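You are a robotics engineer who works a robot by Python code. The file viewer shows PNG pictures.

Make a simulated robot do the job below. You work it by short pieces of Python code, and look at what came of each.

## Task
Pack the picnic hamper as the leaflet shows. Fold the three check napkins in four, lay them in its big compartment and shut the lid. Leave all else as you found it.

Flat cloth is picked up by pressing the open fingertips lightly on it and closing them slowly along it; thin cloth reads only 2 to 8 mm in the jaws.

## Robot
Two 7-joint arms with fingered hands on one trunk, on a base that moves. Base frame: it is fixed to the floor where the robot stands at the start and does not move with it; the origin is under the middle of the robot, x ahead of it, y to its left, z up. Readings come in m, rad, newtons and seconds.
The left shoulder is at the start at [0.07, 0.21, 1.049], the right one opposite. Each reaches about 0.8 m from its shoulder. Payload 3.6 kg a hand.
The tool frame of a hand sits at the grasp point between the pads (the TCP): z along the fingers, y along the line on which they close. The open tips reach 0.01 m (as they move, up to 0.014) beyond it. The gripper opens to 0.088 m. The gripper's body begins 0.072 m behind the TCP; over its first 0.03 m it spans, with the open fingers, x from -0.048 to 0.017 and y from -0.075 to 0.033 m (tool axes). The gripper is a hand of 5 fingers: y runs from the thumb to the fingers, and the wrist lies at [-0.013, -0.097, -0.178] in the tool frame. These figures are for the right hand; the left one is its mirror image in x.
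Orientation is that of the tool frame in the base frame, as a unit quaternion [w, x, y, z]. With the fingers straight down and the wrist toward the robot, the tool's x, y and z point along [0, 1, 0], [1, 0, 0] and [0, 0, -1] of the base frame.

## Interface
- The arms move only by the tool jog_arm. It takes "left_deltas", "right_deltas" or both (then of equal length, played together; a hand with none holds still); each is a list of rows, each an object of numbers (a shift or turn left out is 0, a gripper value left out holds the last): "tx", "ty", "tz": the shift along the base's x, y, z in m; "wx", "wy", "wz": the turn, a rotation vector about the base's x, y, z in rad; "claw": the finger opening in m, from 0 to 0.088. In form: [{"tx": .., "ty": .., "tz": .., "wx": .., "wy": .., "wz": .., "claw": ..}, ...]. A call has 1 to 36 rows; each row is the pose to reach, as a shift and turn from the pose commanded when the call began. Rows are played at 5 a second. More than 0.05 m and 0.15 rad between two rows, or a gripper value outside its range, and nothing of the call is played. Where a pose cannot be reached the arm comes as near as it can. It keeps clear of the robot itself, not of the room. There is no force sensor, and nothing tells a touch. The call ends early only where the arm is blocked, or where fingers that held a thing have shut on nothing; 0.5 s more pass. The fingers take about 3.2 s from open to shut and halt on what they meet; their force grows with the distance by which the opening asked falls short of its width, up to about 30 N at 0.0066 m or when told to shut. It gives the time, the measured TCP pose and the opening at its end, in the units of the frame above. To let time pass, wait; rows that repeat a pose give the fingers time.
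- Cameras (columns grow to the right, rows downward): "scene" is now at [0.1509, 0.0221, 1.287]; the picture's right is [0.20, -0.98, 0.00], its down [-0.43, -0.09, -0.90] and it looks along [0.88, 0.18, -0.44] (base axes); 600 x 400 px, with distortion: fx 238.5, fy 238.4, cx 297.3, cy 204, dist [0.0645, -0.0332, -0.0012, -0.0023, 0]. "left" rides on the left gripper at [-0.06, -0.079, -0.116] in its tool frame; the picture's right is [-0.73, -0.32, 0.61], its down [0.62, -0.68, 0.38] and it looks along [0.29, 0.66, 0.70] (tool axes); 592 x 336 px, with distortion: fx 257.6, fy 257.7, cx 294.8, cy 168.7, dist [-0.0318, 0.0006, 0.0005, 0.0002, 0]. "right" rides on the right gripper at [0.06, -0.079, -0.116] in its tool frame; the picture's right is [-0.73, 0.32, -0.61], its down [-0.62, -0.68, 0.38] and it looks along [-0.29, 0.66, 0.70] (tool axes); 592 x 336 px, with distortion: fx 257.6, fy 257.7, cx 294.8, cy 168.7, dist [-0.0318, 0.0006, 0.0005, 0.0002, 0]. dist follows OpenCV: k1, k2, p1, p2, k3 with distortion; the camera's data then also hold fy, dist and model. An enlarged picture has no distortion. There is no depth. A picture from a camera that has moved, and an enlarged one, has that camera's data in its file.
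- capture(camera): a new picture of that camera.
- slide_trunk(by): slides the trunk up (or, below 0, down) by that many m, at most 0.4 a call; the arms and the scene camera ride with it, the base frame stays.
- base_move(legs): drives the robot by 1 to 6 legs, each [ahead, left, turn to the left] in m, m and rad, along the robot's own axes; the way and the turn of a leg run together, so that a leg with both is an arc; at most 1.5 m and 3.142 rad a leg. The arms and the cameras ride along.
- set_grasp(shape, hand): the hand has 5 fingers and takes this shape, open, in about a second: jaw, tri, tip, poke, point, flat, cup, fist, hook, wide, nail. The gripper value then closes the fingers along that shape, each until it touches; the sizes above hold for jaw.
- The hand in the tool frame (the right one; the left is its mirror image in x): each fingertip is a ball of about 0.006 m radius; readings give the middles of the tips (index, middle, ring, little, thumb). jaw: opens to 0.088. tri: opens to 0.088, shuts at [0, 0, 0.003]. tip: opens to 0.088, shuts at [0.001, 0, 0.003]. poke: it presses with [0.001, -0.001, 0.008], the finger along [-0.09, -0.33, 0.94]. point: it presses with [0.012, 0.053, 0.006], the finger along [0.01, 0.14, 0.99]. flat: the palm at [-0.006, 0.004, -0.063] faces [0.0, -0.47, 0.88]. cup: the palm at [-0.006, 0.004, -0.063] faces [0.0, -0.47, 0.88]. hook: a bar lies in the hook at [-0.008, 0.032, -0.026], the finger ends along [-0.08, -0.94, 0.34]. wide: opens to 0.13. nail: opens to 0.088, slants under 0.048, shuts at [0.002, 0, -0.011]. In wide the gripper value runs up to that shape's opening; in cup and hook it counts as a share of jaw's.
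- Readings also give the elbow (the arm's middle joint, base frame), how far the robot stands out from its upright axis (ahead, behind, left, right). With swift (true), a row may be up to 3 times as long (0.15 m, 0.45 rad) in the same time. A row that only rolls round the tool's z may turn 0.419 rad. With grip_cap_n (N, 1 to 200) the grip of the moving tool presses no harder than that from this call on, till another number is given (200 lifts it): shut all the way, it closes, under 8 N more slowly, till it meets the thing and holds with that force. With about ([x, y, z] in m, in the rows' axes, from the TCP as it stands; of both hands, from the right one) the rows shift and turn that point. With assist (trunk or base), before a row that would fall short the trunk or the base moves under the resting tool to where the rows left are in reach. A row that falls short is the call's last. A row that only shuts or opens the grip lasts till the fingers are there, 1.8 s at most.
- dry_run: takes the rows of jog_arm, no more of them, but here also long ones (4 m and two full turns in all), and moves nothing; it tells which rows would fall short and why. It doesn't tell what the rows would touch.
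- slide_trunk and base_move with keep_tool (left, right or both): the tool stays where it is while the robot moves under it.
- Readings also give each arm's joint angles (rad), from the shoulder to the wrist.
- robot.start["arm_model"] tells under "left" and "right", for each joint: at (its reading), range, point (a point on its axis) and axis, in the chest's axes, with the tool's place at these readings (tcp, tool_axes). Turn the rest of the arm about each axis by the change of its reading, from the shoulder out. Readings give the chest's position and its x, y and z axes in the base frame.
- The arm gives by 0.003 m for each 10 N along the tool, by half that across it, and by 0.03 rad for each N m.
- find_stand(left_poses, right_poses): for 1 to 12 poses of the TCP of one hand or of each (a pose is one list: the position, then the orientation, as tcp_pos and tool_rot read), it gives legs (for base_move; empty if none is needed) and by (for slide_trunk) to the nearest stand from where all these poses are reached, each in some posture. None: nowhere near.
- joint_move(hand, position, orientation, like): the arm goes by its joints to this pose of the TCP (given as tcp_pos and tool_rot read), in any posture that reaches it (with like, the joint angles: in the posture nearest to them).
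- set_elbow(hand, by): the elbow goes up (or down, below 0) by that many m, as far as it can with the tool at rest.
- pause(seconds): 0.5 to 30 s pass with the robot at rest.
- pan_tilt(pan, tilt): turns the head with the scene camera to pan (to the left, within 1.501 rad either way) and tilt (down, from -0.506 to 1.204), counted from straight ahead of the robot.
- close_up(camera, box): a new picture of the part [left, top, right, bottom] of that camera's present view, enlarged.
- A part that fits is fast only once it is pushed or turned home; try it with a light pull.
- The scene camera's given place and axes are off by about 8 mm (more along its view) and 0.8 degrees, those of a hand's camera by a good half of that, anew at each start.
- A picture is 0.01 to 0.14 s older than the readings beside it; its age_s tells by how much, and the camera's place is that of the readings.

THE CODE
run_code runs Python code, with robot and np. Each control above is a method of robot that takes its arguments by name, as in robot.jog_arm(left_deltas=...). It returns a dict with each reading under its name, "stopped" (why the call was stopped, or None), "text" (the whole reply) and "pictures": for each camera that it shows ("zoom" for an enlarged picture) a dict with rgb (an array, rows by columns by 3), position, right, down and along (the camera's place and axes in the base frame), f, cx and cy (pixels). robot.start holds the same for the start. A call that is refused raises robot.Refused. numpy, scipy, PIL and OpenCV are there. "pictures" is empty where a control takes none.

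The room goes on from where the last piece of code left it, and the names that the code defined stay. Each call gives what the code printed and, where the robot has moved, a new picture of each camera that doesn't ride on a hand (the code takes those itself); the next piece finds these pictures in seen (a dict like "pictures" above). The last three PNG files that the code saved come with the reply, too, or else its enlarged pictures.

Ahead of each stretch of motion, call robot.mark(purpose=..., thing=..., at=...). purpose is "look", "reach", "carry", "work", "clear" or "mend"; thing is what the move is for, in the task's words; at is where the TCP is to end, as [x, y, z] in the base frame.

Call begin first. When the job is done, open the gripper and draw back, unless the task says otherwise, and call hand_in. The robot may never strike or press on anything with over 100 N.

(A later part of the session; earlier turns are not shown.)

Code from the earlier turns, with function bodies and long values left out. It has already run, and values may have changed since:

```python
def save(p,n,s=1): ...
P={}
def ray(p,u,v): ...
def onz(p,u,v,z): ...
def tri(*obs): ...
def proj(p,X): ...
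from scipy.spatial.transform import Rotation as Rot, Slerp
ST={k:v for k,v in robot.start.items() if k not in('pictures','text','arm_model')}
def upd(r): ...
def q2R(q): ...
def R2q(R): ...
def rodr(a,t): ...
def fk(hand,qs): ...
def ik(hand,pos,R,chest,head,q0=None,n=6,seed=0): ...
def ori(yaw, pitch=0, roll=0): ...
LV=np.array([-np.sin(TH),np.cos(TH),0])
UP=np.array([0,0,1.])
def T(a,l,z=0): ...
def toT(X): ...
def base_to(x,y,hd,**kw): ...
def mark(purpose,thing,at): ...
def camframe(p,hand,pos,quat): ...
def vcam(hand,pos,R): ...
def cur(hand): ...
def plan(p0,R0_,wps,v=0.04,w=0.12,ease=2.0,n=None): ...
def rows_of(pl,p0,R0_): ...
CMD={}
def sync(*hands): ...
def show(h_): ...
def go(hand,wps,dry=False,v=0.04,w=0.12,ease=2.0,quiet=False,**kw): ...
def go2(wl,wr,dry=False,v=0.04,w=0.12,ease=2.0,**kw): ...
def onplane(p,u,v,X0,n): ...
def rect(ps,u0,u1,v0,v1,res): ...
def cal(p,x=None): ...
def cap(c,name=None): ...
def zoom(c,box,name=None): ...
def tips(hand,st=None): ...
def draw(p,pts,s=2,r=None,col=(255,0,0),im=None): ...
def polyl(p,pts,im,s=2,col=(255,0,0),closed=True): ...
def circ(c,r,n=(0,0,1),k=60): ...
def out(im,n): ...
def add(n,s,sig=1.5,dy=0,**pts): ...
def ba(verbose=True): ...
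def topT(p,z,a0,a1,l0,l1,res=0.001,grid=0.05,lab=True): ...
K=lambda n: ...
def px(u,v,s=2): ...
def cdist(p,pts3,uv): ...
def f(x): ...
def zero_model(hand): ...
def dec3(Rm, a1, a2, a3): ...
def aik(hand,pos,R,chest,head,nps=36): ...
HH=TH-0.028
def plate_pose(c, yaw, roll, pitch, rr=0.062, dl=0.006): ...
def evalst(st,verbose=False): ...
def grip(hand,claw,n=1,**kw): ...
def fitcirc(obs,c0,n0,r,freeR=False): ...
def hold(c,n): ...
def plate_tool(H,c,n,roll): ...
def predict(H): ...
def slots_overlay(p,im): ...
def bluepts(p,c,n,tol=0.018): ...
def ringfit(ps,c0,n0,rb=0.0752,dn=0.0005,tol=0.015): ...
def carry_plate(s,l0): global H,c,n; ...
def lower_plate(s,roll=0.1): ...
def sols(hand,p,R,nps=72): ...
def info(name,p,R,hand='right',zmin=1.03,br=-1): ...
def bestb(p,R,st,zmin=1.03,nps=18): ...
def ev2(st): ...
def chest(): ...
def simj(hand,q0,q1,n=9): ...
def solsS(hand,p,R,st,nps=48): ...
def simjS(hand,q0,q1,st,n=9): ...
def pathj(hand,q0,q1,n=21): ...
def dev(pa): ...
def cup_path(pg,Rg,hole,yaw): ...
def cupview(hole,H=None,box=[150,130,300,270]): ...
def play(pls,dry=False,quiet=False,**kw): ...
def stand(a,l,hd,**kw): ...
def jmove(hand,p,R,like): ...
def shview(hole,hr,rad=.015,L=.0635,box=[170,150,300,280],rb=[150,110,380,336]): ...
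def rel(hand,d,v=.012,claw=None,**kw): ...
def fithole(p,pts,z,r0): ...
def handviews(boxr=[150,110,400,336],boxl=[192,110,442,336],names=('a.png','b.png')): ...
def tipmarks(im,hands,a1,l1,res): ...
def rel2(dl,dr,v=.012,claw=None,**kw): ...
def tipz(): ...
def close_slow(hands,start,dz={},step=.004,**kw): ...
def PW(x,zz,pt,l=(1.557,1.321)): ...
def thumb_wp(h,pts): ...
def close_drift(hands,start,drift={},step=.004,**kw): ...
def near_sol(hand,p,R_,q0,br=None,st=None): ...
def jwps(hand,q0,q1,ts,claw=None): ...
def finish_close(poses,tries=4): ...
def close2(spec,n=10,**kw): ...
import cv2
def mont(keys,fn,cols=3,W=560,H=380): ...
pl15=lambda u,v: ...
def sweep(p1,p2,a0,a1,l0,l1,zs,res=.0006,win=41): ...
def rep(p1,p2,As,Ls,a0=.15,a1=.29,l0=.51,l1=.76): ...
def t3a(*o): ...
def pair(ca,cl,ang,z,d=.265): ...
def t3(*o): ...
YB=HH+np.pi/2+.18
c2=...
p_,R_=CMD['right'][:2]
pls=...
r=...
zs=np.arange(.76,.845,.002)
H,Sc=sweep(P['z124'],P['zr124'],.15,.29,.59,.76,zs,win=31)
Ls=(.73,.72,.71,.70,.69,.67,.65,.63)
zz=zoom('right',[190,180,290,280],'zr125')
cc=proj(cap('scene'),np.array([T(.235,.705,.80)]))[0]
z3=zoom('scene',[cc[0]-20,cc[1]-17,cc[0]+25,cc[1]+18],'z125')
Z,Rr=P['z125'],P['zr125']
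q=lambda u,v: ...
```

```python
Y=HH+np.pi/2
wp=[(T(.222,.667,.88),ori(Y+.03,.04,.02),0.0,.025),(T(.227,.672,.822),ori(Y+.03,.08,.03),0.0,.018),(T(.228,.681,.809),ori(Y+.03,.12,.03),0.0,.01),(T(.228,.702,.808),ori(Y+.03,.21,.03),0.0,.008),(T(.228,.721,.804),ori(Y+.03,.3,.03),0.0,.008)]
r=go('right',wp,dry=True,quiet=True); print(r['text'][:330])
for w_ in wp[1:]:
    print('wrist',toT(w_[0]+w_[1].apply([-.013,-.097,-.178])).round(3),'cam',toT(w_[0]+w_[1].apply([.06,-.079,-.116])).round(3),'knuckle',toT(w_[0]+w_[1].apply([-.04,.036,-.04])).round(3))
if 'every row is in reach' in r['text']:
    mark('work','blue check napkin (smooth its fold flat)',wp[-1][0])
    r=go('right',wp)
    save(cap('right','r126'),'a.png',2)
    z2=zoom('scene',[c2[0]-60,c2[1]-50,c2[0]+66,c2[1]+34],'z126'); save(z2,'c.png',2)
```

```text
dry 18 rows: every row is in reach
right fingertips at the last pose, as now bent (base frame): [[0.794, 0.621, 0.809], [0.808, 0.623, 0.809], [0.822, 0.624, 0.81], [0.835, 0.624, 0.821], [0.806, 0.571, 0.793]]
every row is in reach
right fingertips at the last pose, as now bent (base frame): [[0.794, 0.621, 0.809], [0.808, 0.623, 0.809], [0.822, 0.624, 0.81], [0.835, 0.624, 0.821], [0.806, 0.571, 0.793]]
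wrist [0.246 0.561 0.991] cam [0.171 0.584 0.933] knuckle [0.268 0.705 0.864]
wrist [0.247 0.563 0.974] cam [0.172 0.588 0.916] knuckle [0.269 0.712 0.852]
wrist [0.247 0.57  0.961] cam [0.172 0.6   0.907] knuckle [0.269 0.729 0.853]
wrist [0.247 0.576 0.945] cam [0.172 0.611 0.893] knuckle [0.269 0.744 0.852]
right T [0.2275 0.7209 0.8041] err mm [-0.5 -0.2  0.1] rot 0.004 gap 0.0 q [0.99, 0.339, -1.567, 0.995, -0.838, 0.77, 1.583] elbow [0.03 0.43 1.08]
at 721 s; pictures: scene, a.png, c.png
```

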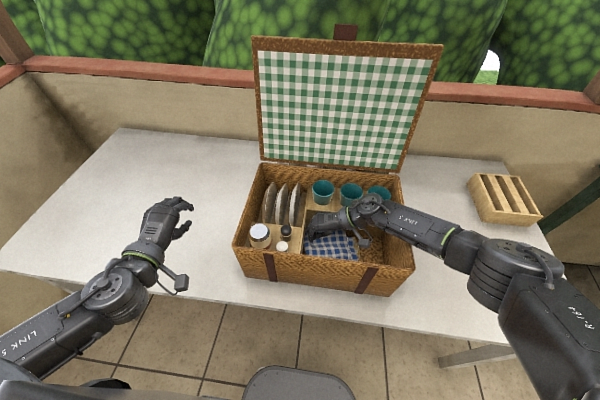

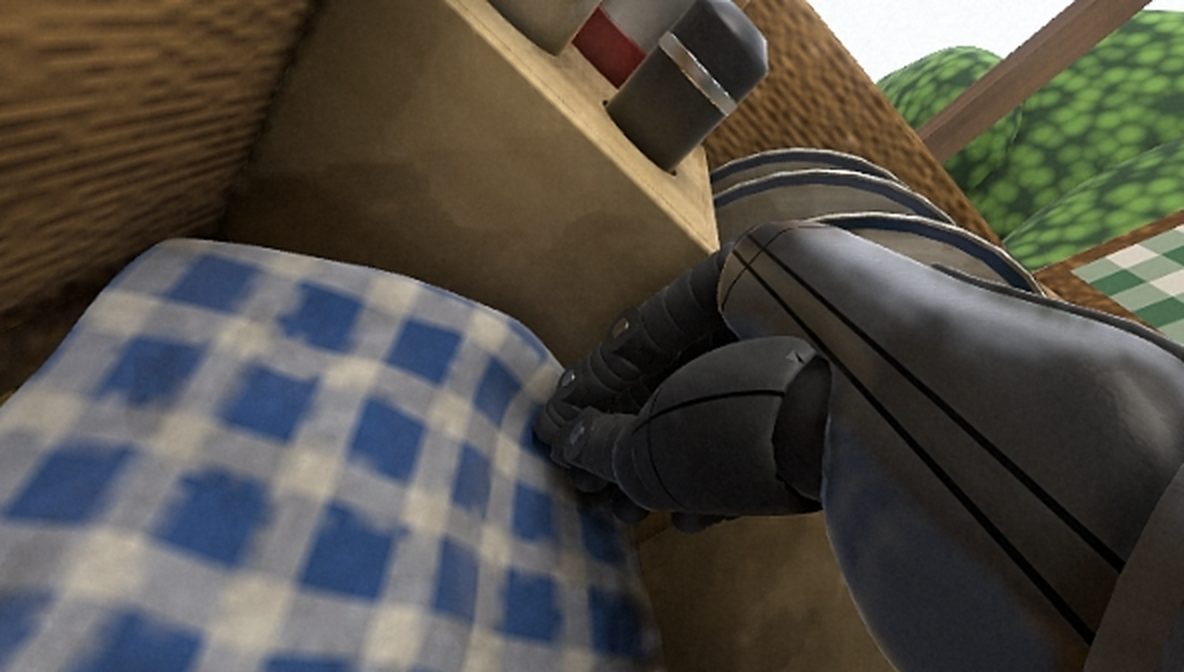

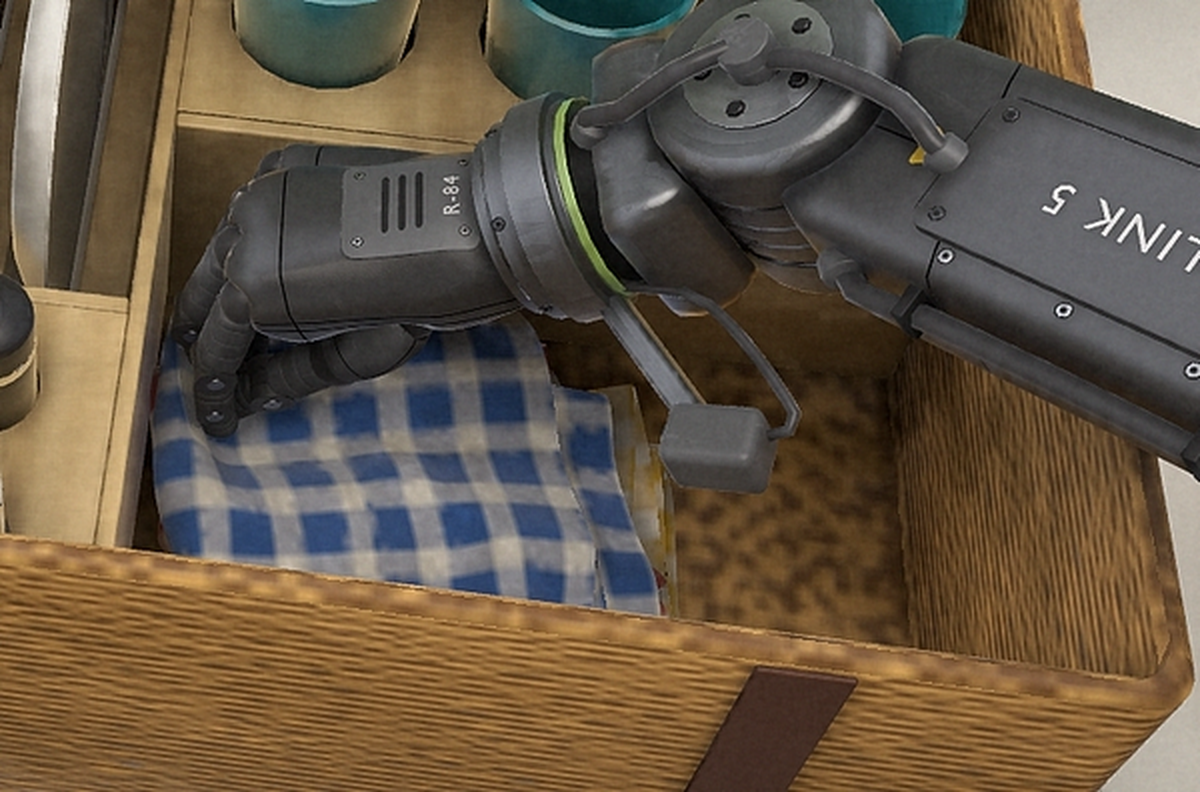

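```python
ps=cap('scene','s127')
zt=zoom('scene',[315,15,375,55],'zt127'); save(zt,'a.png',2)
zl=zoom('scene',[235,15,460,180],'zl127'); save(zl,'b.png',2)
print('cam',toT(ps['position']))
# stored pictures that show the tab
X=T(.49,.70,1.25)
cand=[]
for k,p in P.items():
    try:
        d=X-p['position']; 
        if d@p['along']<0.5*np.linalg.norm(d): continue
        u,v=proj(p,X)[0]; h,w=p['rgb'].shape[:2]
        if 10<u<w-10 and 10<v<h-10: cand.append((k,p['cam'],toT(p['position']).round(2).tolist(),int(u),int(v),round(p['f']/np.linalg.norm(d))))
    except Exception as e: pass
for c_ in cand: print(c_)
```

```text
cam [-0.1375  0.7291  1.4377]
('L0', 'left', [-0.36, 0.62, 1.34], 160, 14, 300)
('S0', 'scene', [-0.5, 0.25, 1.29], 191, 94, 219)
('S1', 'scene', [-0.14, 0.43, 1.35], 202, 19, 344)
('S3', 'scene', [-0.06, 0.4, 1.35], 135, 29, 374)
('S5', 'scene', [-0.07, 0.43, 1.35], 152, 28, 377)
('R6', 'right', [0.26, -0.06, 0.93], 445, 91, 299)
('R6b', 'right', [0.26, -0.06, 0.93], 491, 189, 586)
('S21', 'scene', [-0.2, 1.24, 1.47], 550, 45, 264)
('r1', 'right', [-0.01, 1.37, 0.8], 561, 188, 272)
('r4', 'right', [0.02, 1.38, 0.8], 580, 191, 274)
('s25', 'scene', [-0.14, 0.74, 1.44], 354, 36, 362)
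('s30', 'scene', [-0.14, 1.18, 1.44], 565, 47, 292)
('s31', 'scene', [-0.14, 1.18, 1.44], 565, 47, 292)
('s81', 'scene', [-0.14, 0.72, 1.44], 343, 34, 361)
('s119', 'scene', [-0.15, 0.73, 1.44], 345, 35, 358)
('s127', 'scene', [-0.15, 0.73, 1.44], 345, 35, 358)
('zt127', 'scene', [-0.15, 0.73, 1.44], 303, 199, 3664)
('zl127', 'scene', [-0.15, 0.73, 1.44], 295, 47, 885)
at 725 s; pictures: a.png, b.png
```

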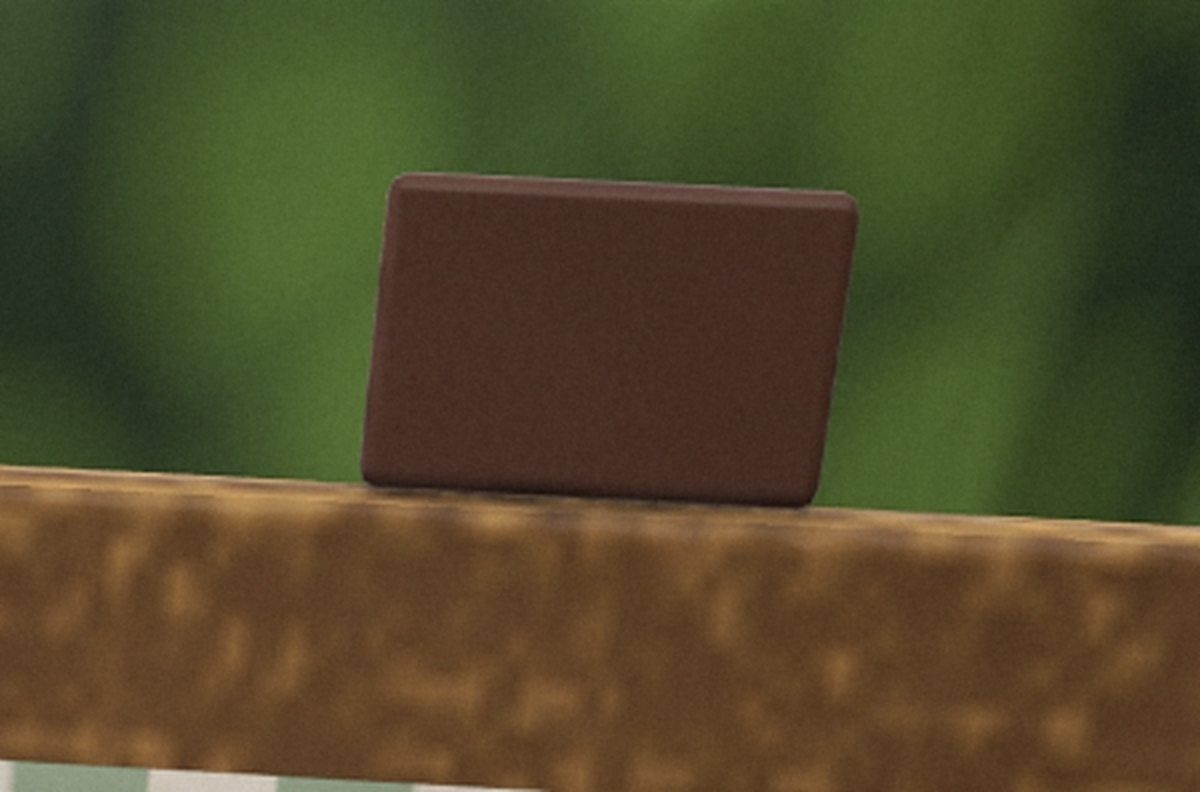

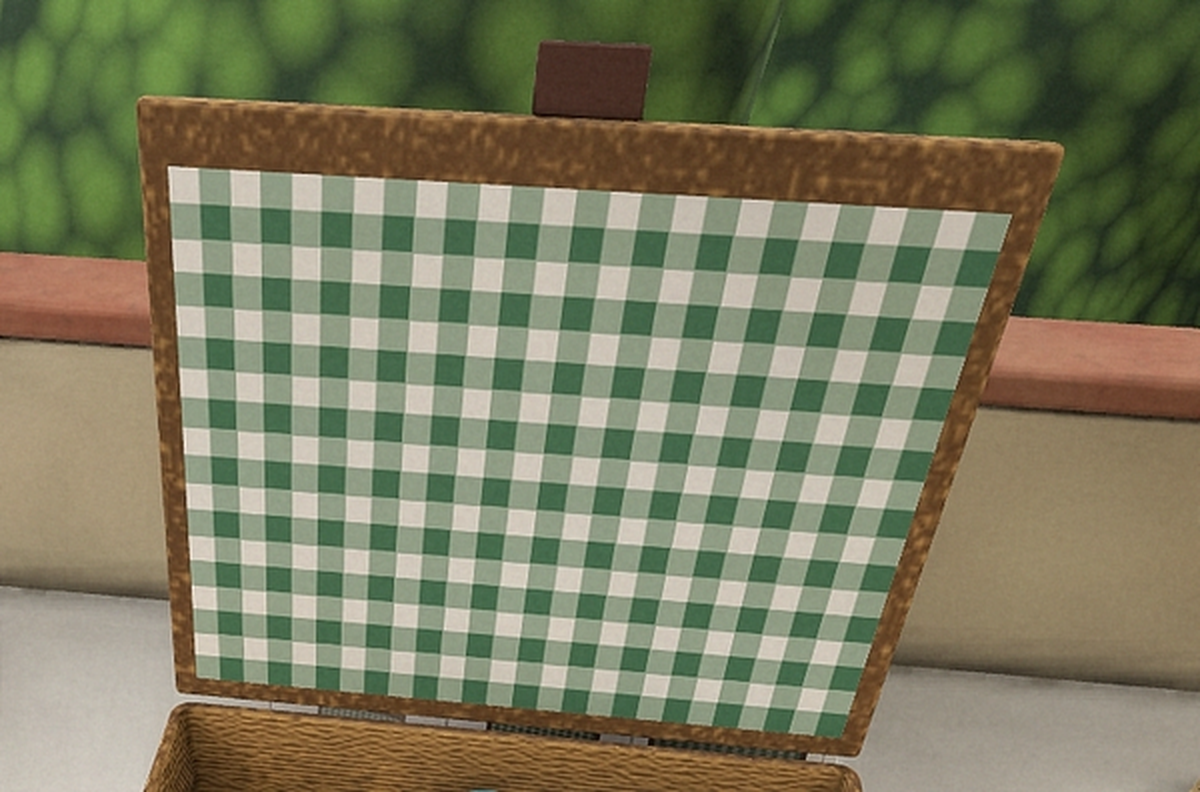

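```python
def crop(k,X,w,h,s):
    p=P[k];u,v=proj(p,X)[0];x0=int(max(0,u-w));y0=int(max(0,v-h));im=p['rgb'][y0:int(v+h),x0:int(u+w)]
    print(k,x0,y0,s); return cv2.resize(im,None,fx=s,fy=s,interpolation=cv2.INTER_CUBIC)
save(P['R6b'],'a.png',2)
save(P['R6'],'b.png',2)
ims=[crop(k,T(.49,.70,1.245),24,20,8) for k in ('S3','S21','s30','r4')]
ims=[cv2.copyMakeBorder(i,0,330-i.shape[0],0,400-i.shape[1],0) for i in ims]
out(np.hstack(ims),'c.png')
```

```text
S3 112 12 8
S21 524 27 8
s30 540 30 8
r4 555 172 8
at 725 s; pictures: a.png, b.png, c.png
```

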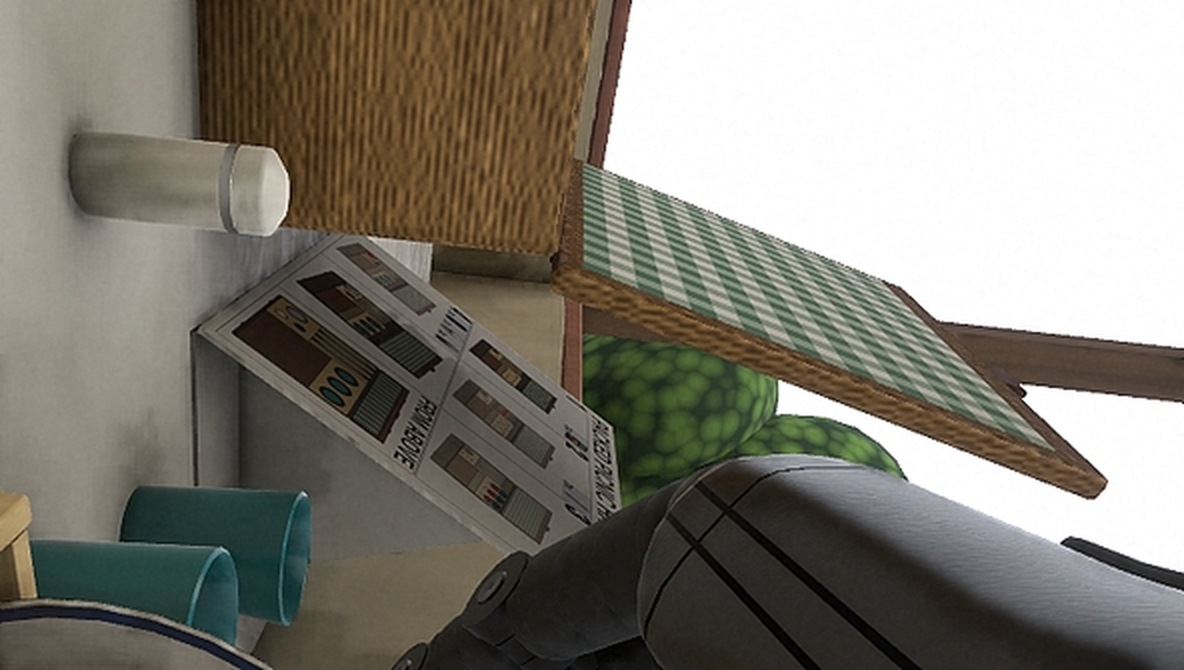

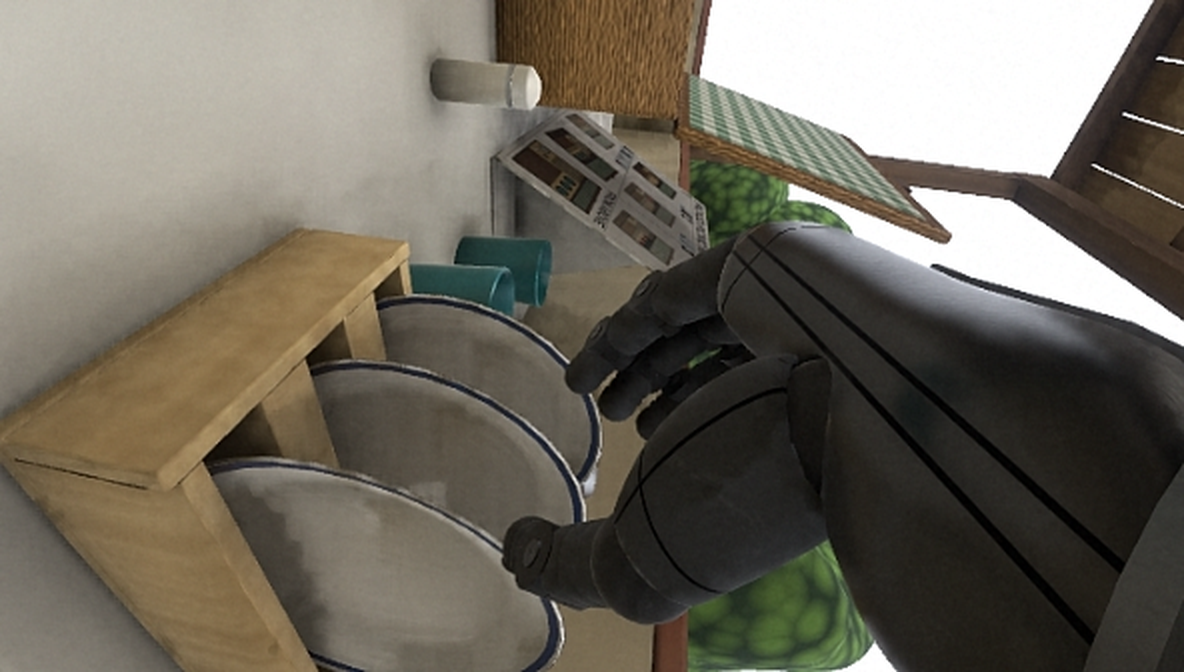

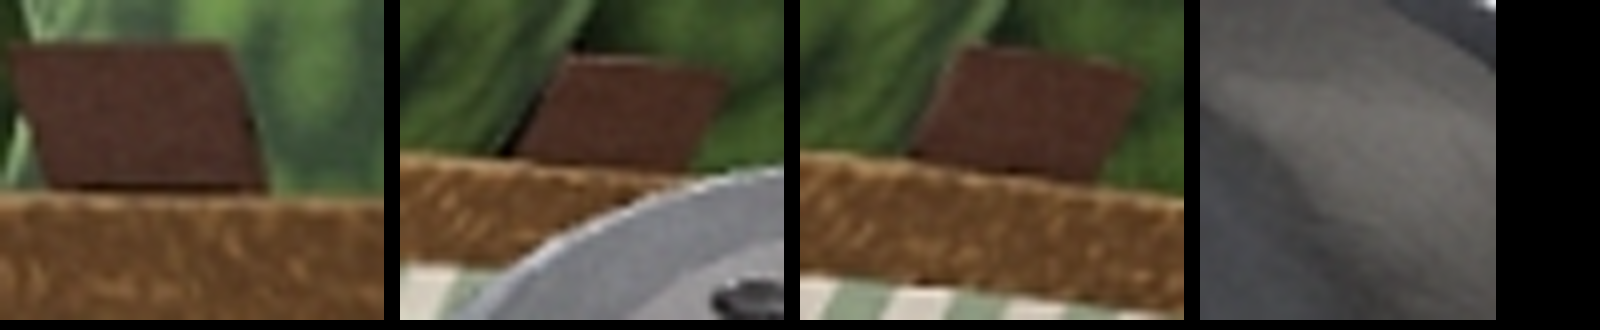

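```python
def cp(x0,y0,u,v,off=0): return (x0+(u-off+.5)/8-.5,y0+(v+.5)/8-.5)
Zt,Zl,Rb=P['zt127'],P['zl127'],P['R6b']
print('tab TL',t3a((Zt,*px(395,178)),(P['S3'],*cp(112,12,10,47)),(P['s30'],*cp(540,30,960,46,800)),(P['S21'],*cp(524,27,570,57,400))))
print('tab TR',t3a((Zt,*px(857,197)),(P['S3'],*cp(112,12,230,45)),(P['s30'],*cp(540,30,1146,74,800)),(P['S21'],*cp(524,27,730,75,400))))
print('tab BR',t3a((Zt,*px(815,503)),(P['S3'],*cp(112,12,268,190)),(P['s30'],*cp(540,30,1092,184,800))))
print('tab BL',t3a((Zt,*px(363,483)),(P['S3'],*cp(112,12,48,185)),(P['s30'],*cp(540,30,912,155,800))))
print('lid TR inner',t3a((Zl,*px(1064,147)),(Rb,*px(1107,481))))
print('lid TL inner',t3a((Zl,*px(138,99)),(Rb,*px(900,285))))
print('lid BR inner',t3a((Zl,*px(860,755)),(Rb,*px(560,262))))
print('rim back right',t3a((Zl,*px(857,768)),(Rb,*px(553,253))))
for nm,uv in [('TR inner',(1107,481)),('TR outer',(1094,499)),('BR inner',(560,262)),('BR outer',(552,289)),('rim',(553,253))]:
    print(nm,toT(onplane(Rb,*px(*uv),T(0,.487,0),LV)).round(4))
print('front rim outer corner',[np.round(toT(onz(P['z119'],*px(*uv),.936)),3).tolist() for uv in [(995,680),(700,662),(300,612),(40,578)]])
```

```text
tab TL (array([0.488, 0.729, 1.27 ]), [0.0029, 0.0034, 0.0012, 0.0022])
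tab TR (array([0.488, 0.679, 1.271]), [0.0027, 0.003, 0.0011, 0.0024])
tab BR (array([0.479, 0.679, 1.245]), [0.0025, 0.0025, 0.0024])
tab BL (array([0.479, 0.728, 1.245]), [0.0028, 0.0027, 0.0033])
lid TR inner (array([0.474, 0.492, 1.244]), [0.0006, 0.0006])
lid TL inner (array([0.482, 0.913, 1.242]), [0.001, 0.001])
lid BR inner (array([0.398, 0.492, 0.94 ]), [0.0038, 0.0038])
rim back right (array([0.393, 0.493, 0.935]), [0.0027, 0.0027])
TR inner [0.4721 0.487  1.2418]
TR outer [0.4829 0.487  1.2403]
BR inner [0.3941 0.487  0.9369]
BR outer [0.4077 0.487  0.9351]
rim [0.3902 0.487  0.9327]
front rim outer corner [[0.101, 0.498, 0.936], [0.095, 0.6, 0.936], [0.096, 0.743, 0.936], [0.097, 0.839, 0.936]]
at 725 s; pictures: none, as the robot has not moved
```

```python
wp=[(T(.228,.719,.826),ori(Y+.03,.28,.03),0.0,.01),(T(.226,.712,.89),ori(Y,.2,.02),0.02,.025),(T(.225,.69,1.02),ori(Y-.2,.08,0),0.045,.035)]
r=go('right',wp,dry=True,quiet=True); print(r['text'][:30])
if 'every row is in reach' in r['text']:
    mark('clear','blue check napkin',wp[-1][0])
    r=go('right',wp)
    pr=cap('right','r128'); save(pr,'a.png',2)
    z2=zoom('scene',[c2[0]-60,c2[1]-50,c2[0]+66,c2[1]+34],'z128'); save(z2,'b.png',2)
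    out(topT(pr,0.79,0.09,0.31,0.49,0.77,res=0.0003,grid=0.025),'c.png')
```

```text
dry 11 rows: every row is in reach
right fingertips at the last pose, as now bent (base frame): [[0.798, 0.572, 1.017], [0.813, 0.564, 1.018], [0.827, 0.562, 1.02], [0.84, 0.561, 1.03], [0.804, 0.569, 1.02]]
every row is in reach
right fi
right T [0.2251 0.6901 1.0198] err mm [ 0.1  0.1 -0.2] rot 0.005 gap 0.0445 q [1.721, 0.595, -1.948, 1.717, -1.154, 0.586, 2.646] elbow [0.05 0.35 1.28]
at 730 s; pictures: scene, a.png, b.png, c.png
```

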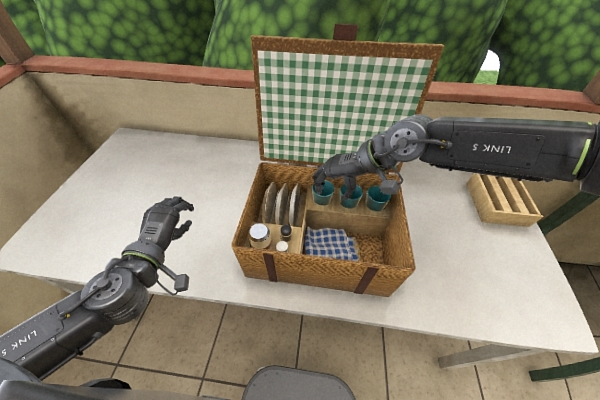

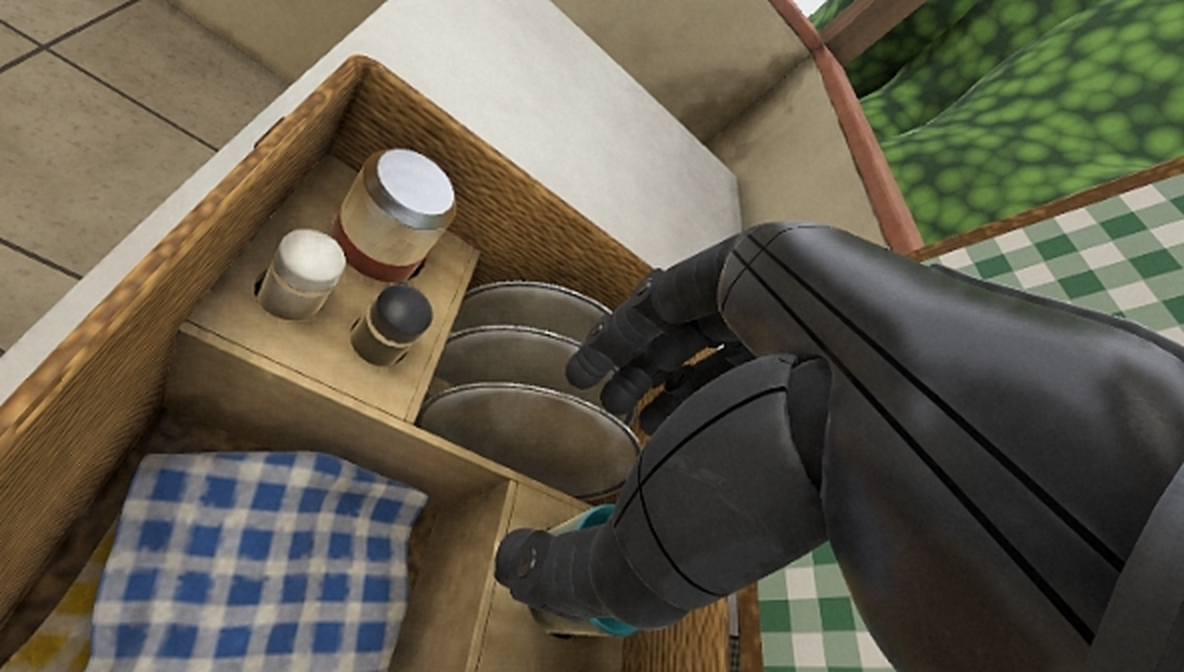

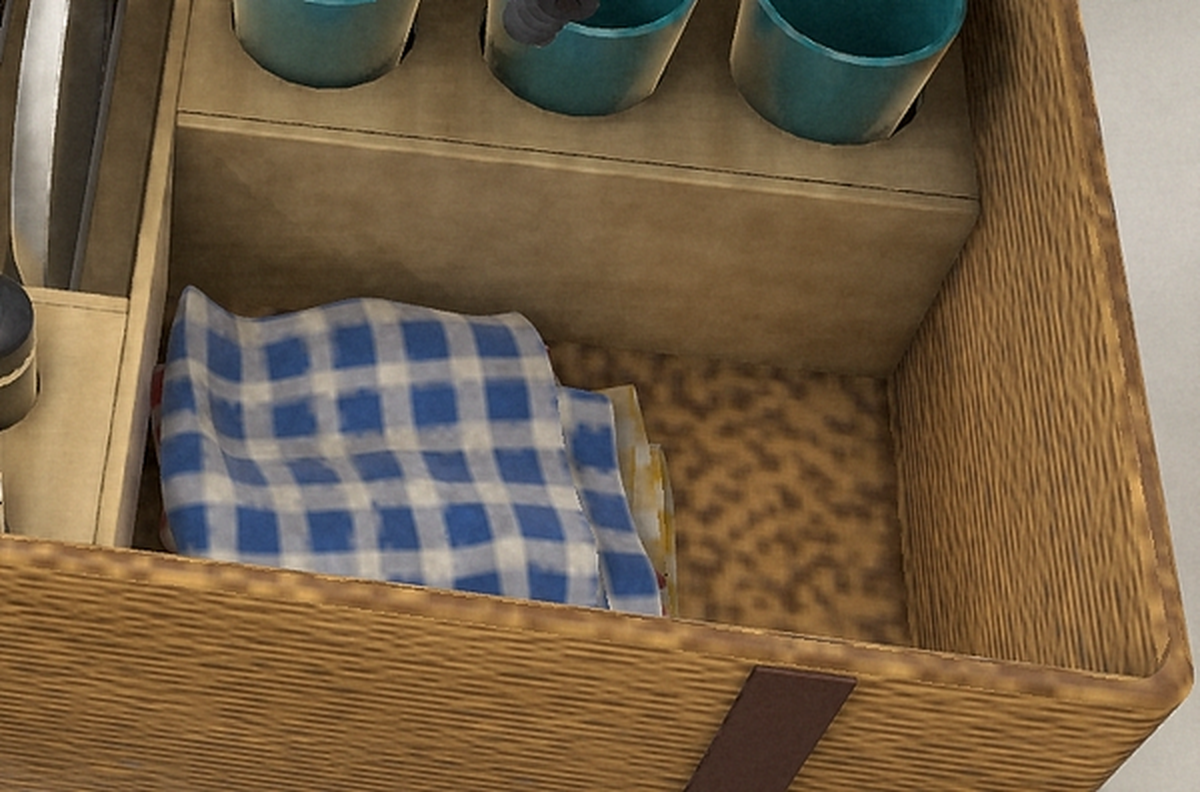

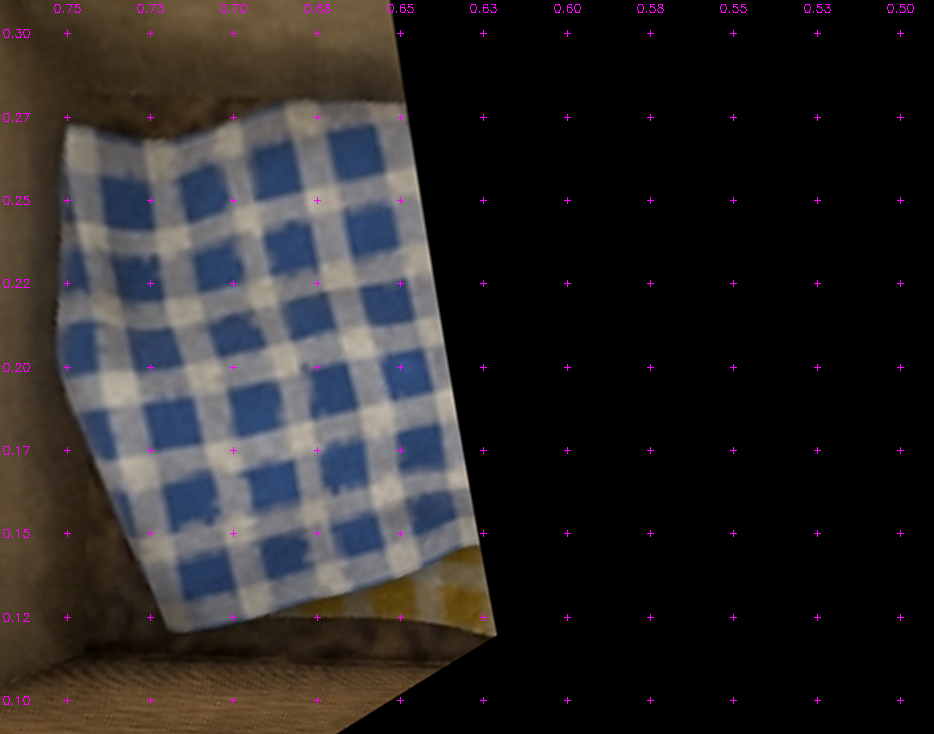

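```python
HA=np.array([np.cos(HH),np.sin(HH),0]);HL=np.array([-np.sin(HH),np.cos(HH),0])
Hc=T(.402,.704,.9375); th0=np.pi/2+.247
def lu(t): return -np.cos(t)*HA+np.sin(t)*UP
def ln(t): return np.sin(t)*HA+np.cos(t)*UP
def lidpose(t,hand,phi=.35,r_=.324,n_=.006,d0=.6,d1=-.48):
    s=1 if hand=='right' else -1
    d=d1+(d0-d1)*min(max(t,0)/th0,1)
    return Hc+r_*lu(t)+n_*ln(t)+s*.007*HL, Rot.from_rotvec(s*phi*ln(t))*ori(HH,np.pi/2-t+d)
for hand in ('right','left'):
  for phi in (.0,.35):
    p0,R0_=lidpose(th0,hand,phi)
    if hand=='right': pre=[(T(.29,.70,1.17),ori(HH+.7,.25),.05),(T(.41,.71,1.31),R0_,.05)]
    else: pre=[(T(.25,.85,1.17),ori(HH-.1,.6),.05),(T(.41,.71,1.31),R0_,.05)]
    wp=pre+[(p0+.055*lu(th0),R0_,.05),(p0,R0_,.05)]+[lidpose(t,hand,phi)+(.02,) for t in np.linspace(th0,0,9)[1:]]
    r=go(hand,wp,dry=True,quiet=True,v=.045,w=.14); print(hand,phi,r['text'].split('\n')[0][:420])
```

```text
dry 29 rows: right hand would fall short: row 6, 7, 8, 9, 10, 11, 12, 13, 14, 15, 16, 17, 18, 19, 20, 21, 22, 23, 24, 25, 26, 27, 28, 29 (row 6: joint 3, 7 at its end (1 is at the shoulder); short by 0.021 m and 0.105 rad; another posture of the arm reaches the last pose; with assist the robot looks for a place from which the rows are in reach)
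right fingertips at the last pose, as now bent (base frame): [[0.67, 0.581, 0.967], [0.671, 0.567, 0.968], [0.67, 0.552, 0.969], [0.663, 0.539, 0.975], [0.644, 0.572, 0.917]]
right 0.0 right hand would fall short: row 6, 7, 8, 9, 10, 11, 12, 13, 14, 15, 16, 17, 18, 19, 20, 21, 22, 23, 24, 25, 26, 27, 28, 29 (row 6: joint 3, 7 at its end (1 is at the shoulder); short by 0.021 m and 0.105 rad; another posture of the arm reaches the last pose; with assist the robot looks for a place from which the rows are in reach)
dry 30 rows: right hand would fall short: row 6, 7, 8, 9, 10, 11, 12, 13, 14, 15, 16, 17, 18, 19, 20, 21, 22, 23, 24, 25, 26, 27, 28, 29, 30 (row 6: joint 3, 7 at its end (1 is at the shoulder); short by 0.019 m and 0.105 rad; another posture of the arm reaches the last pose; with assist the robot looks for a place from which the rows are in reach)
right fingertips at the last pose, as now bent (base frame): [[0.667, 0.586, 0.967], [0.673, 0.573, 0.968], [0.676, 0.559, 0.969], [0.675, 0.544, 0.975], [0.645, 0.569, 0.917]]
right 0.35 right hand would fall short: row 6, 7, 8, 9, 10, 11, 12, 13, 14, 15, 16, 17, 18, 19, 20, 21, 22, 23, 24, 25, 26, 27, 28, 29, 30 (row 6: joint 3, 7 at its end (1 is at the shoulder); short by 0.019 m and 0.105 rad; another posture of the arm reaches the last pose; with assist the robot looks for a place from which the rows are in reach)
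dry 31 rows: left hand would fall short: row 3, 4, 5, 6, 7, 8, 15, 16, 25, 26, 27, 28, 29, 30, 31 (row 3: joint 4 at its end (1 is at the shoulder); short by 0.018 m and 0.017 rad; another posture of the arm reaches the last pose; with assist the robot looks for a place from which the rows are in reach)
left fingertips at the last pose, as now bent (base frame): [[0.667, 0.557, 0.956], [0.665, 0.57, 0.956], [0.661, 0.584, 0.958], [0.652, 0.596, 0.964], [0.65, 0.56, 0.928]]
left 0.0 left hand would fall short: row 3, 4, 5, 6, 7, 8, 15, 16, 25, 26, 27, 28, 29, 30, 31 (row 3: joint 4 at its end (1 is at the shoulder); short by 0.018 m and 0.017 rad; another posture of the arm reaches the last pose; with assist the robot looks for a place from which the rows are in reach)
dry 31 rows: left hand would fall short: row 3, 4, 5, 6, 7, 8, 25, 26, 27, 28, 29, 30, 31 (row 3: joint 4 at its end (1 is at the shoulder); short by 0.018 m and 0.017 rad; another posture of the arm reaches the last pose; with assist the robot looks for a place from which the rows are in reach)
left fingertips at the last pose, as now bent (base frame): [[0.665, 0.553, 0.956], [0.668, 0.567, 0.956], [0.669, 0.581, 0.958], [0.664, 0.596, 0.964], [0.65, 0.562, 0.928]]
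left 0.35 left hand would fall short: row 3, 4, 5, 6, 7, 8, 25, 26, 27, 28, 29, 30, 31 (row 3: joint 4 at its end (1 is at the shoulder); short by 0.018 m and 0.017 rad; another posture of the arm reaches the last pose; with assist the robot looks for a place from which the rows are in reach)
at 730 s; pictures: scene
```

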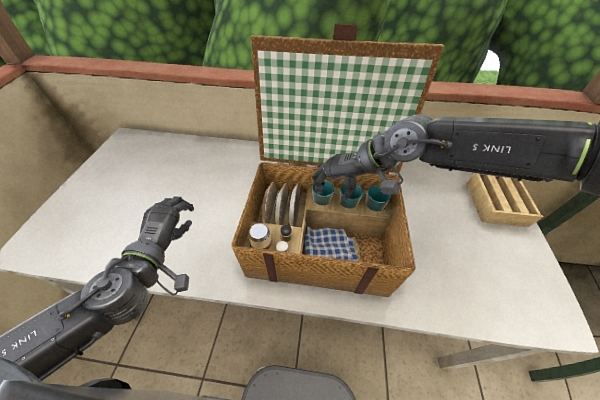

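```python
print(ST['chest position'],ST['robot x, y, heading'],ST['trunk travel left (down, up)'],ST['stands out'])
for hand in ('right','left'):
  print(hand,ST[hand+'_joint angles'])
  for phi in (0,.4,.8):
    for t in (th0,1.3,.9,.45,0):
        o=sols(hand,*lidpose(t,hand,phi))
        s=''
        for br in (1,-1):
            oo=[x for x in o if x[1][5]*br>0]
            if oo:
                b=max(oo,key=lambda x:x[0]); s+=' | %.2f %s'%(b[0],np.round(b[1],1).tolist())
            else: s+=' | none'
        print(phi,round(t,2),s)
```

```text
[0.302, 0.5222, 1.2462] [0.3004, 0.5183, 0.121] [-0.783, 0.157] [0.56, 0.27, 0.54, 0.43]
right [1.721, 0.595, -1.948, 1.717, -1.154, 0.586, 2.646]
0 1.82  | 0.23 [1.8, -0.2, -1.5, 0.4, -2.1, 1.0, -2.4] | 0.23 [1.8, -0.2, -1.5, 0.4, 1.1, -1.0, 0.7]
0 1.3  | 0.34 [2.4, 0.2, -2.2, 1.8, -2.2, 1.0, -1.2] | 0.34 [2.4, 0.2, -2.2, 1.8, 1.0, -1.0, 1.9]
0 0.9  | 0.18 [2.7, -0.2, -2.4, 2.3, -2.3, 1.2, -0.5] | 0.18 [2.7, -0.2, -2.4, 2.3, 0.9, -1.2, 2.7]
0 0.45  | 0.13 [-0.0, 0.1, -1.1, 2.4, 2.0, 1.2, -2.4] | 0.13 [-0.0, 0.1, -1.1, 2.4, -1.2, -1.2, 0.7]
0 0  | 0.53 [-0.4, 0.1, -0.9, 2.0, 1.2, 0.9, -1.5] | 0.53 [-0.4, 0.1, -0.9, 2.0, -2.0, -0.9, 1.6]
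0.4 1.82  | 0.44 [1.8, 0.0, -1.6, 0.7, -2.0, 0.9, -2.0] | 0.44 [1.8, 0.0, -1.6, 0.7, 1.1, -0.9, 1.2]
0.4 1.3  | 0.42 [2.2, 0.4, -2.1, 1.9, -2.4, 0.9, -1.0] | 0.49 [2.2, 0.4, -2.1, 1.9, 0.7, -0.9, 2.2]
0.4 0.9  | 0.03 [2.5, 0.1, -2.4, 2.4, -2.8, 1.2, -0.2] | 0.13 [2.5, 0.2, -2.4, 2.4, 0.3, -1.2, 2.8]
0.4 0.45  | none | none
0.4 0  | 0.42 [0.1, 0.6, -1.3, 2.1, 1.6, 1.0, -1.4] | 0.42 [0.1, 0.6, -1.3, 2.1, -1.6, -1.0, 1.7]
0.8 1.82  | 0.58 [1.7, 0.2, -1.5, 0.9, -2.1, 0.8, -1.5] | 0.58 [1.7, 0.2, -1.5, 0.9, 1.0, -0.8, 1.6]
0.8 1.3  | 0.14 [1.5, 0.6, -1.3, 1.9, -2.7, 0.9, -1.2] | 0.58 [1.9, 0.6, -1.8, 1.9, 0.4, -0.8, 2.4]
0.8 0.9  | none | 0.14 [2.2, 0.6, -2.3, 2.4, -0.2, -1.1, 2.9]
0.8 0.45  | 0.05 [1.6, 0.6, -2.4, 2.5, 2.3, 1.4, -0.7] | 0.05 [1.6, 0.6, -2.4, 2.5, -0.9, -1.4, 2.4]
0.8 0  | 0.42 [0.7, 0.8, -1.9, 2.1, 1.6, 1.0, -1.0] | 0.42 [0.7, 0.8, -1.9, 2.1, -1.5, -1.0, 2.1]
left [-0.705, 0.977, 0.044, 2.395, -0.787, -0.649, 1.59]
0 1.82  | 0.26 [1.8, -0.1, -1.6, 0.4, -2.0, 1.0, -2.4] | 0.26 [1.8, -0.1, -1.6, 0.4, 1.1, -1.0, 0.7]
0 1.3  | 0.36 [2.4, 0.2, -2.2, 1.8, -2.2, 1.1, -1.3] | 0.36 [2.4, 0.2, -2.2, 1.8, 0.9, -1.1, 1.9]
0 0.9  | 0.19 [2.7, -0.1, -2.4, 2.3, -2.3, 1.2, -0.5] | 0.19 [2.7, -0.1, -2.4, 2.3, 0.8, -1.2, 2.6]
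0 0.45  | 0.10 [-0.5, -0.3, -0.8, 2.4, 2.0, 0.7, -2.7] | 0.10 [-0.5, -0.3, -0.8, 2.4, -1.2, -0.7, 0.5]
0 0  | 0.53 [-0.4, 0.2, -0.9, 2.0, 1.2, 0.9, -1.5] | 0.53 [-0.4, 0.2, -0.9, 2.0, -2.0, -0.9, 1.7]
0.4 1.82  | 0.46 [1.8, 0.1, -1.6, 0.7, -2.0, 0.9, -2.0] | 0.46 [1.8, 0.1, -1.6, 0.7, 1.1, -0.9, 1.1]
0.4 1.3  | 0.41 [2.3, 0.4, -2.1, 1.9, -2.5, 0.9, -1.0] | 0.48 [2.2, 0.5, -2.0, 1.9, 0.7, -0.9, 2.1]
0.4 0.9  | none | 0.12 [2.3, 0.4, -2.3, 2.4, 0.3, -1.3, 2.6]
0.4 0.45  | none | none
0.4 0  | 0.41 [-0.6, 0.1, -0.5, 2.1, -0.1, 0.2, -0.1] | 0.41 [-0.5, 0.2, -0.6, 2.1, -2.3, -0.3, 2.2]
0.8 1.82  | 0.59 [1.7, 0.2, -1.6, 0.9, -2.1, 0.8, -1.6] | 0.59 [1.7, 0.2, -1.6, 0.9, 1.1, -0.8, 1.6]
0.8 1.3  | 0.16 [1.4, 0.6, -1.2, 1.9, -2.7, 0.9, -1.3] | 0.57 [1.8, 0.7, -1.6, 1.9, 0.4, -0.8, 2.2]
0.8 0.9  | 0.04 [0.3, -0.2, -0.2, 2.4, -2.8, 1.2, -2.8] | 0.14 [0.3, -0.2, -0.2, 2.4, 0.3, -1.2, 0.3]
0.8 0.45  | 0.04 [-0.4, -0.3, -0.2, 2.5, -2.3, 0.9, 2.5] | 0.04 [-0.4, -0.3, -0.2, 2.5, 0.9, -0.9, -0.7]
0.8 0  | 0.42 [-0.5, 0.0, -0.2, 2.1, -1.4, 0.6, 1.3] | 0.42 [-0.5, 0.0, -0.2, 2.1, 1.8, -0.6, -1.8]
at 730 s; pictures: none, as the robot has not moved
```

```python
def lpitch(t,d0=.6,pm=1.1,k=7.):
    x=np.pi/2-t+d0; return -np.log(np.exp(-k*x)+np.exp(-k*pm))/k
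def lidp(t,phi=0.,r_=None,n_=.006,d0=.6,pm=1.1):
    r_=.325 if r_ is None else r_
    return Hc+r_*lu(t)+n_*ln(t)-.007*HL, Rot.from_rotvec(-phi*ln(t))*ori(HH,lpitch(t,d0,pm))
for phi in (0,.15,.3):
  for d0 in (.6,.7):
    p0,R0_=lidp(th0,phi,d0=d0)
    pre=[(T(.26,.95,1.11),ori(HH-.05,.85),.05),(T(.385,.79,1.27),ori(HH-.1,.65),.05),(p0+.052*lu(th0)-.015*HA,R0_,.05)]
    wp=pre+[(p0+.025*lu(th0),R0_,.05),(p0,R0_,.05)]+[lidp(t,phi,d0=d0)+(.02,) for t in np.linspace(th0,0,11)[1:]]
    import io,contextlib
    with contextlib.redirect_stdout(io.StringIO()): r=go('left',wp,dry=True,quiet=True,v=.045,w=.14)
    print(phi,d0,r['text'].split('\n')[0][:300])
    s=[]
    for t in (th0,1.5,1.2,.9,.7,.45,.2,0):
        oo=[x for x in sols('left',*lidp(t,phi,d0=d0)) if x[1][5]<0 and x[2][2]<1.3]
        s.append(round(max([x[0] for x in oo]),2) if oo else None)
    print('   ',s)
```

```text
0 0.6 left hand would fall short: row 15 (row 15: the arm is stretched; short by 0.016 m and 0.0 rad; another posture of the arm reaches the last pose; with assist the robot looks for a place from which the rows are in reach)
    [np.float64(0.21), np.float64(0.1), np.float64(0.13), np.float64(0.21), np.float64(0.14), np.float64(0.17), np.float64(0.33), np.float64(0.54)]
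0 0.7 every row is in reach
    [np.float64(0.37), np.float64(0.13), np.float64(0.19), np.float64(0.21), np.float64(0.14), np.float64(0.17), np.float64(0.33), np.float64(0.54)]
0.15 0.6 every row is in reach
    [np.float64(0.32), np.float64(0.14), np.float64(0.17), np.float64(0.17), np.float64(0.09), np.float64(0.12), np.float64(0.28), np.float64(0.48)]
0.15 0.7 every row is in reach
    [np.float64(0.42), np.float64(0.15), np.float64(0.22), np.float64(0.17), np.float64(0.09), np.float64(0.12), np.float64(0.28), np.float64(0.48)]
0.3 0.6 every row is in reach
    [np.float64(0.39), np.float64(0.2), np.float64(0.2), np.float64(0.14), np.float64(0.06), np.float64(0.08), np.float64(0.24), np.float64(0.43)]
0.3 0.7 every row is in reach
    [np.float64(0.46), np.float64(0.19), np.float64(0.25), np.float64(0.14), np.float64(0.06), np.float64(0.08), np.float64(0.24), np.float64(0.43)]
at 730 s; pictures: scene
```

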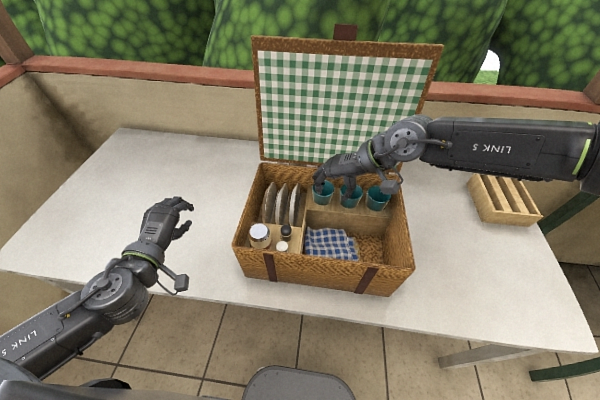

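```python
PH,D0=.15,.64
p0,R0_=lidp(th0,PH,d0=D0); pre=p0+.048*lu(th0)-.008*HA
wl=[(T(.26,.95,1.11),ori(HH-.05,.85),.05),(T(.385,.79,1.275),ori(HH-.1,.65),.05),(pre,R0_,.05)]
wr=[(T(.2,.55,1.045),ori(Y-.15,.08),.05),(T(.14,.37,1.02),ori(Y-.15,.12),.05)]
r=go2(wl,wr,dry=True,v=.04,quiet=True); print(r['text'].split('\n')[0][:300])
if 'every row is in reach' in r['text']:
    mark('reach','hamper lid (its tab)',p0)
    r=go2(wl,wr,v=.04)
    pl=cap('left','l130')
    pts=[Hc+r_*lu(th0)+.002*ln(th0)+s*.025*HL for r_ in (.316,.344) for s in (-1,1)]
    out(draw(pl,np.array(pts)),'a.png')
    zt=zoom('scene',[285,0,405,80],'zt130'); save(zt,'b.png',2)
```

```text
dry 17 rows: every row is in reach
left fingertips at the last pose, as now bent (base frame): [[1.083, 0.605, 1.302], [1.081, 0.619, 1.3], [1.078, 0.633, 1.3], [1.074, 0.647, 1.308], [1.052, 0.604, 1.29]]
right fingertips at the last pose, as now bent (base frame): [[0.761, 0.264, 1.02], [0.775, 0.265, 1.021], [0.789, 0.263, 1.024], [0.802, 0.263, 1.034], [0.764, 0.208, 1.014]]
every row is in reach
left T [0.4928 0.693  1.2979] err mm [ 2.2 -1.2  0.2] rot 0.003 gap 0.0493 q [1.801, -0.208, -0.939, 0.286, 0.628, -0.986, 0.637] elbow [0.08 0.83 1.33]
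right T [0.1398 0.3694 1.0203] err mm [-0.1 -0.6  0.3] rot 0.005 gap 0.0493 q [1.621, 1.442, -1.812, 1.742, -0.84, 1.119, 1.772] elbow [-0.15  0.2   1.24]
at 735 s; pictures: scene, a.png, b.png
```

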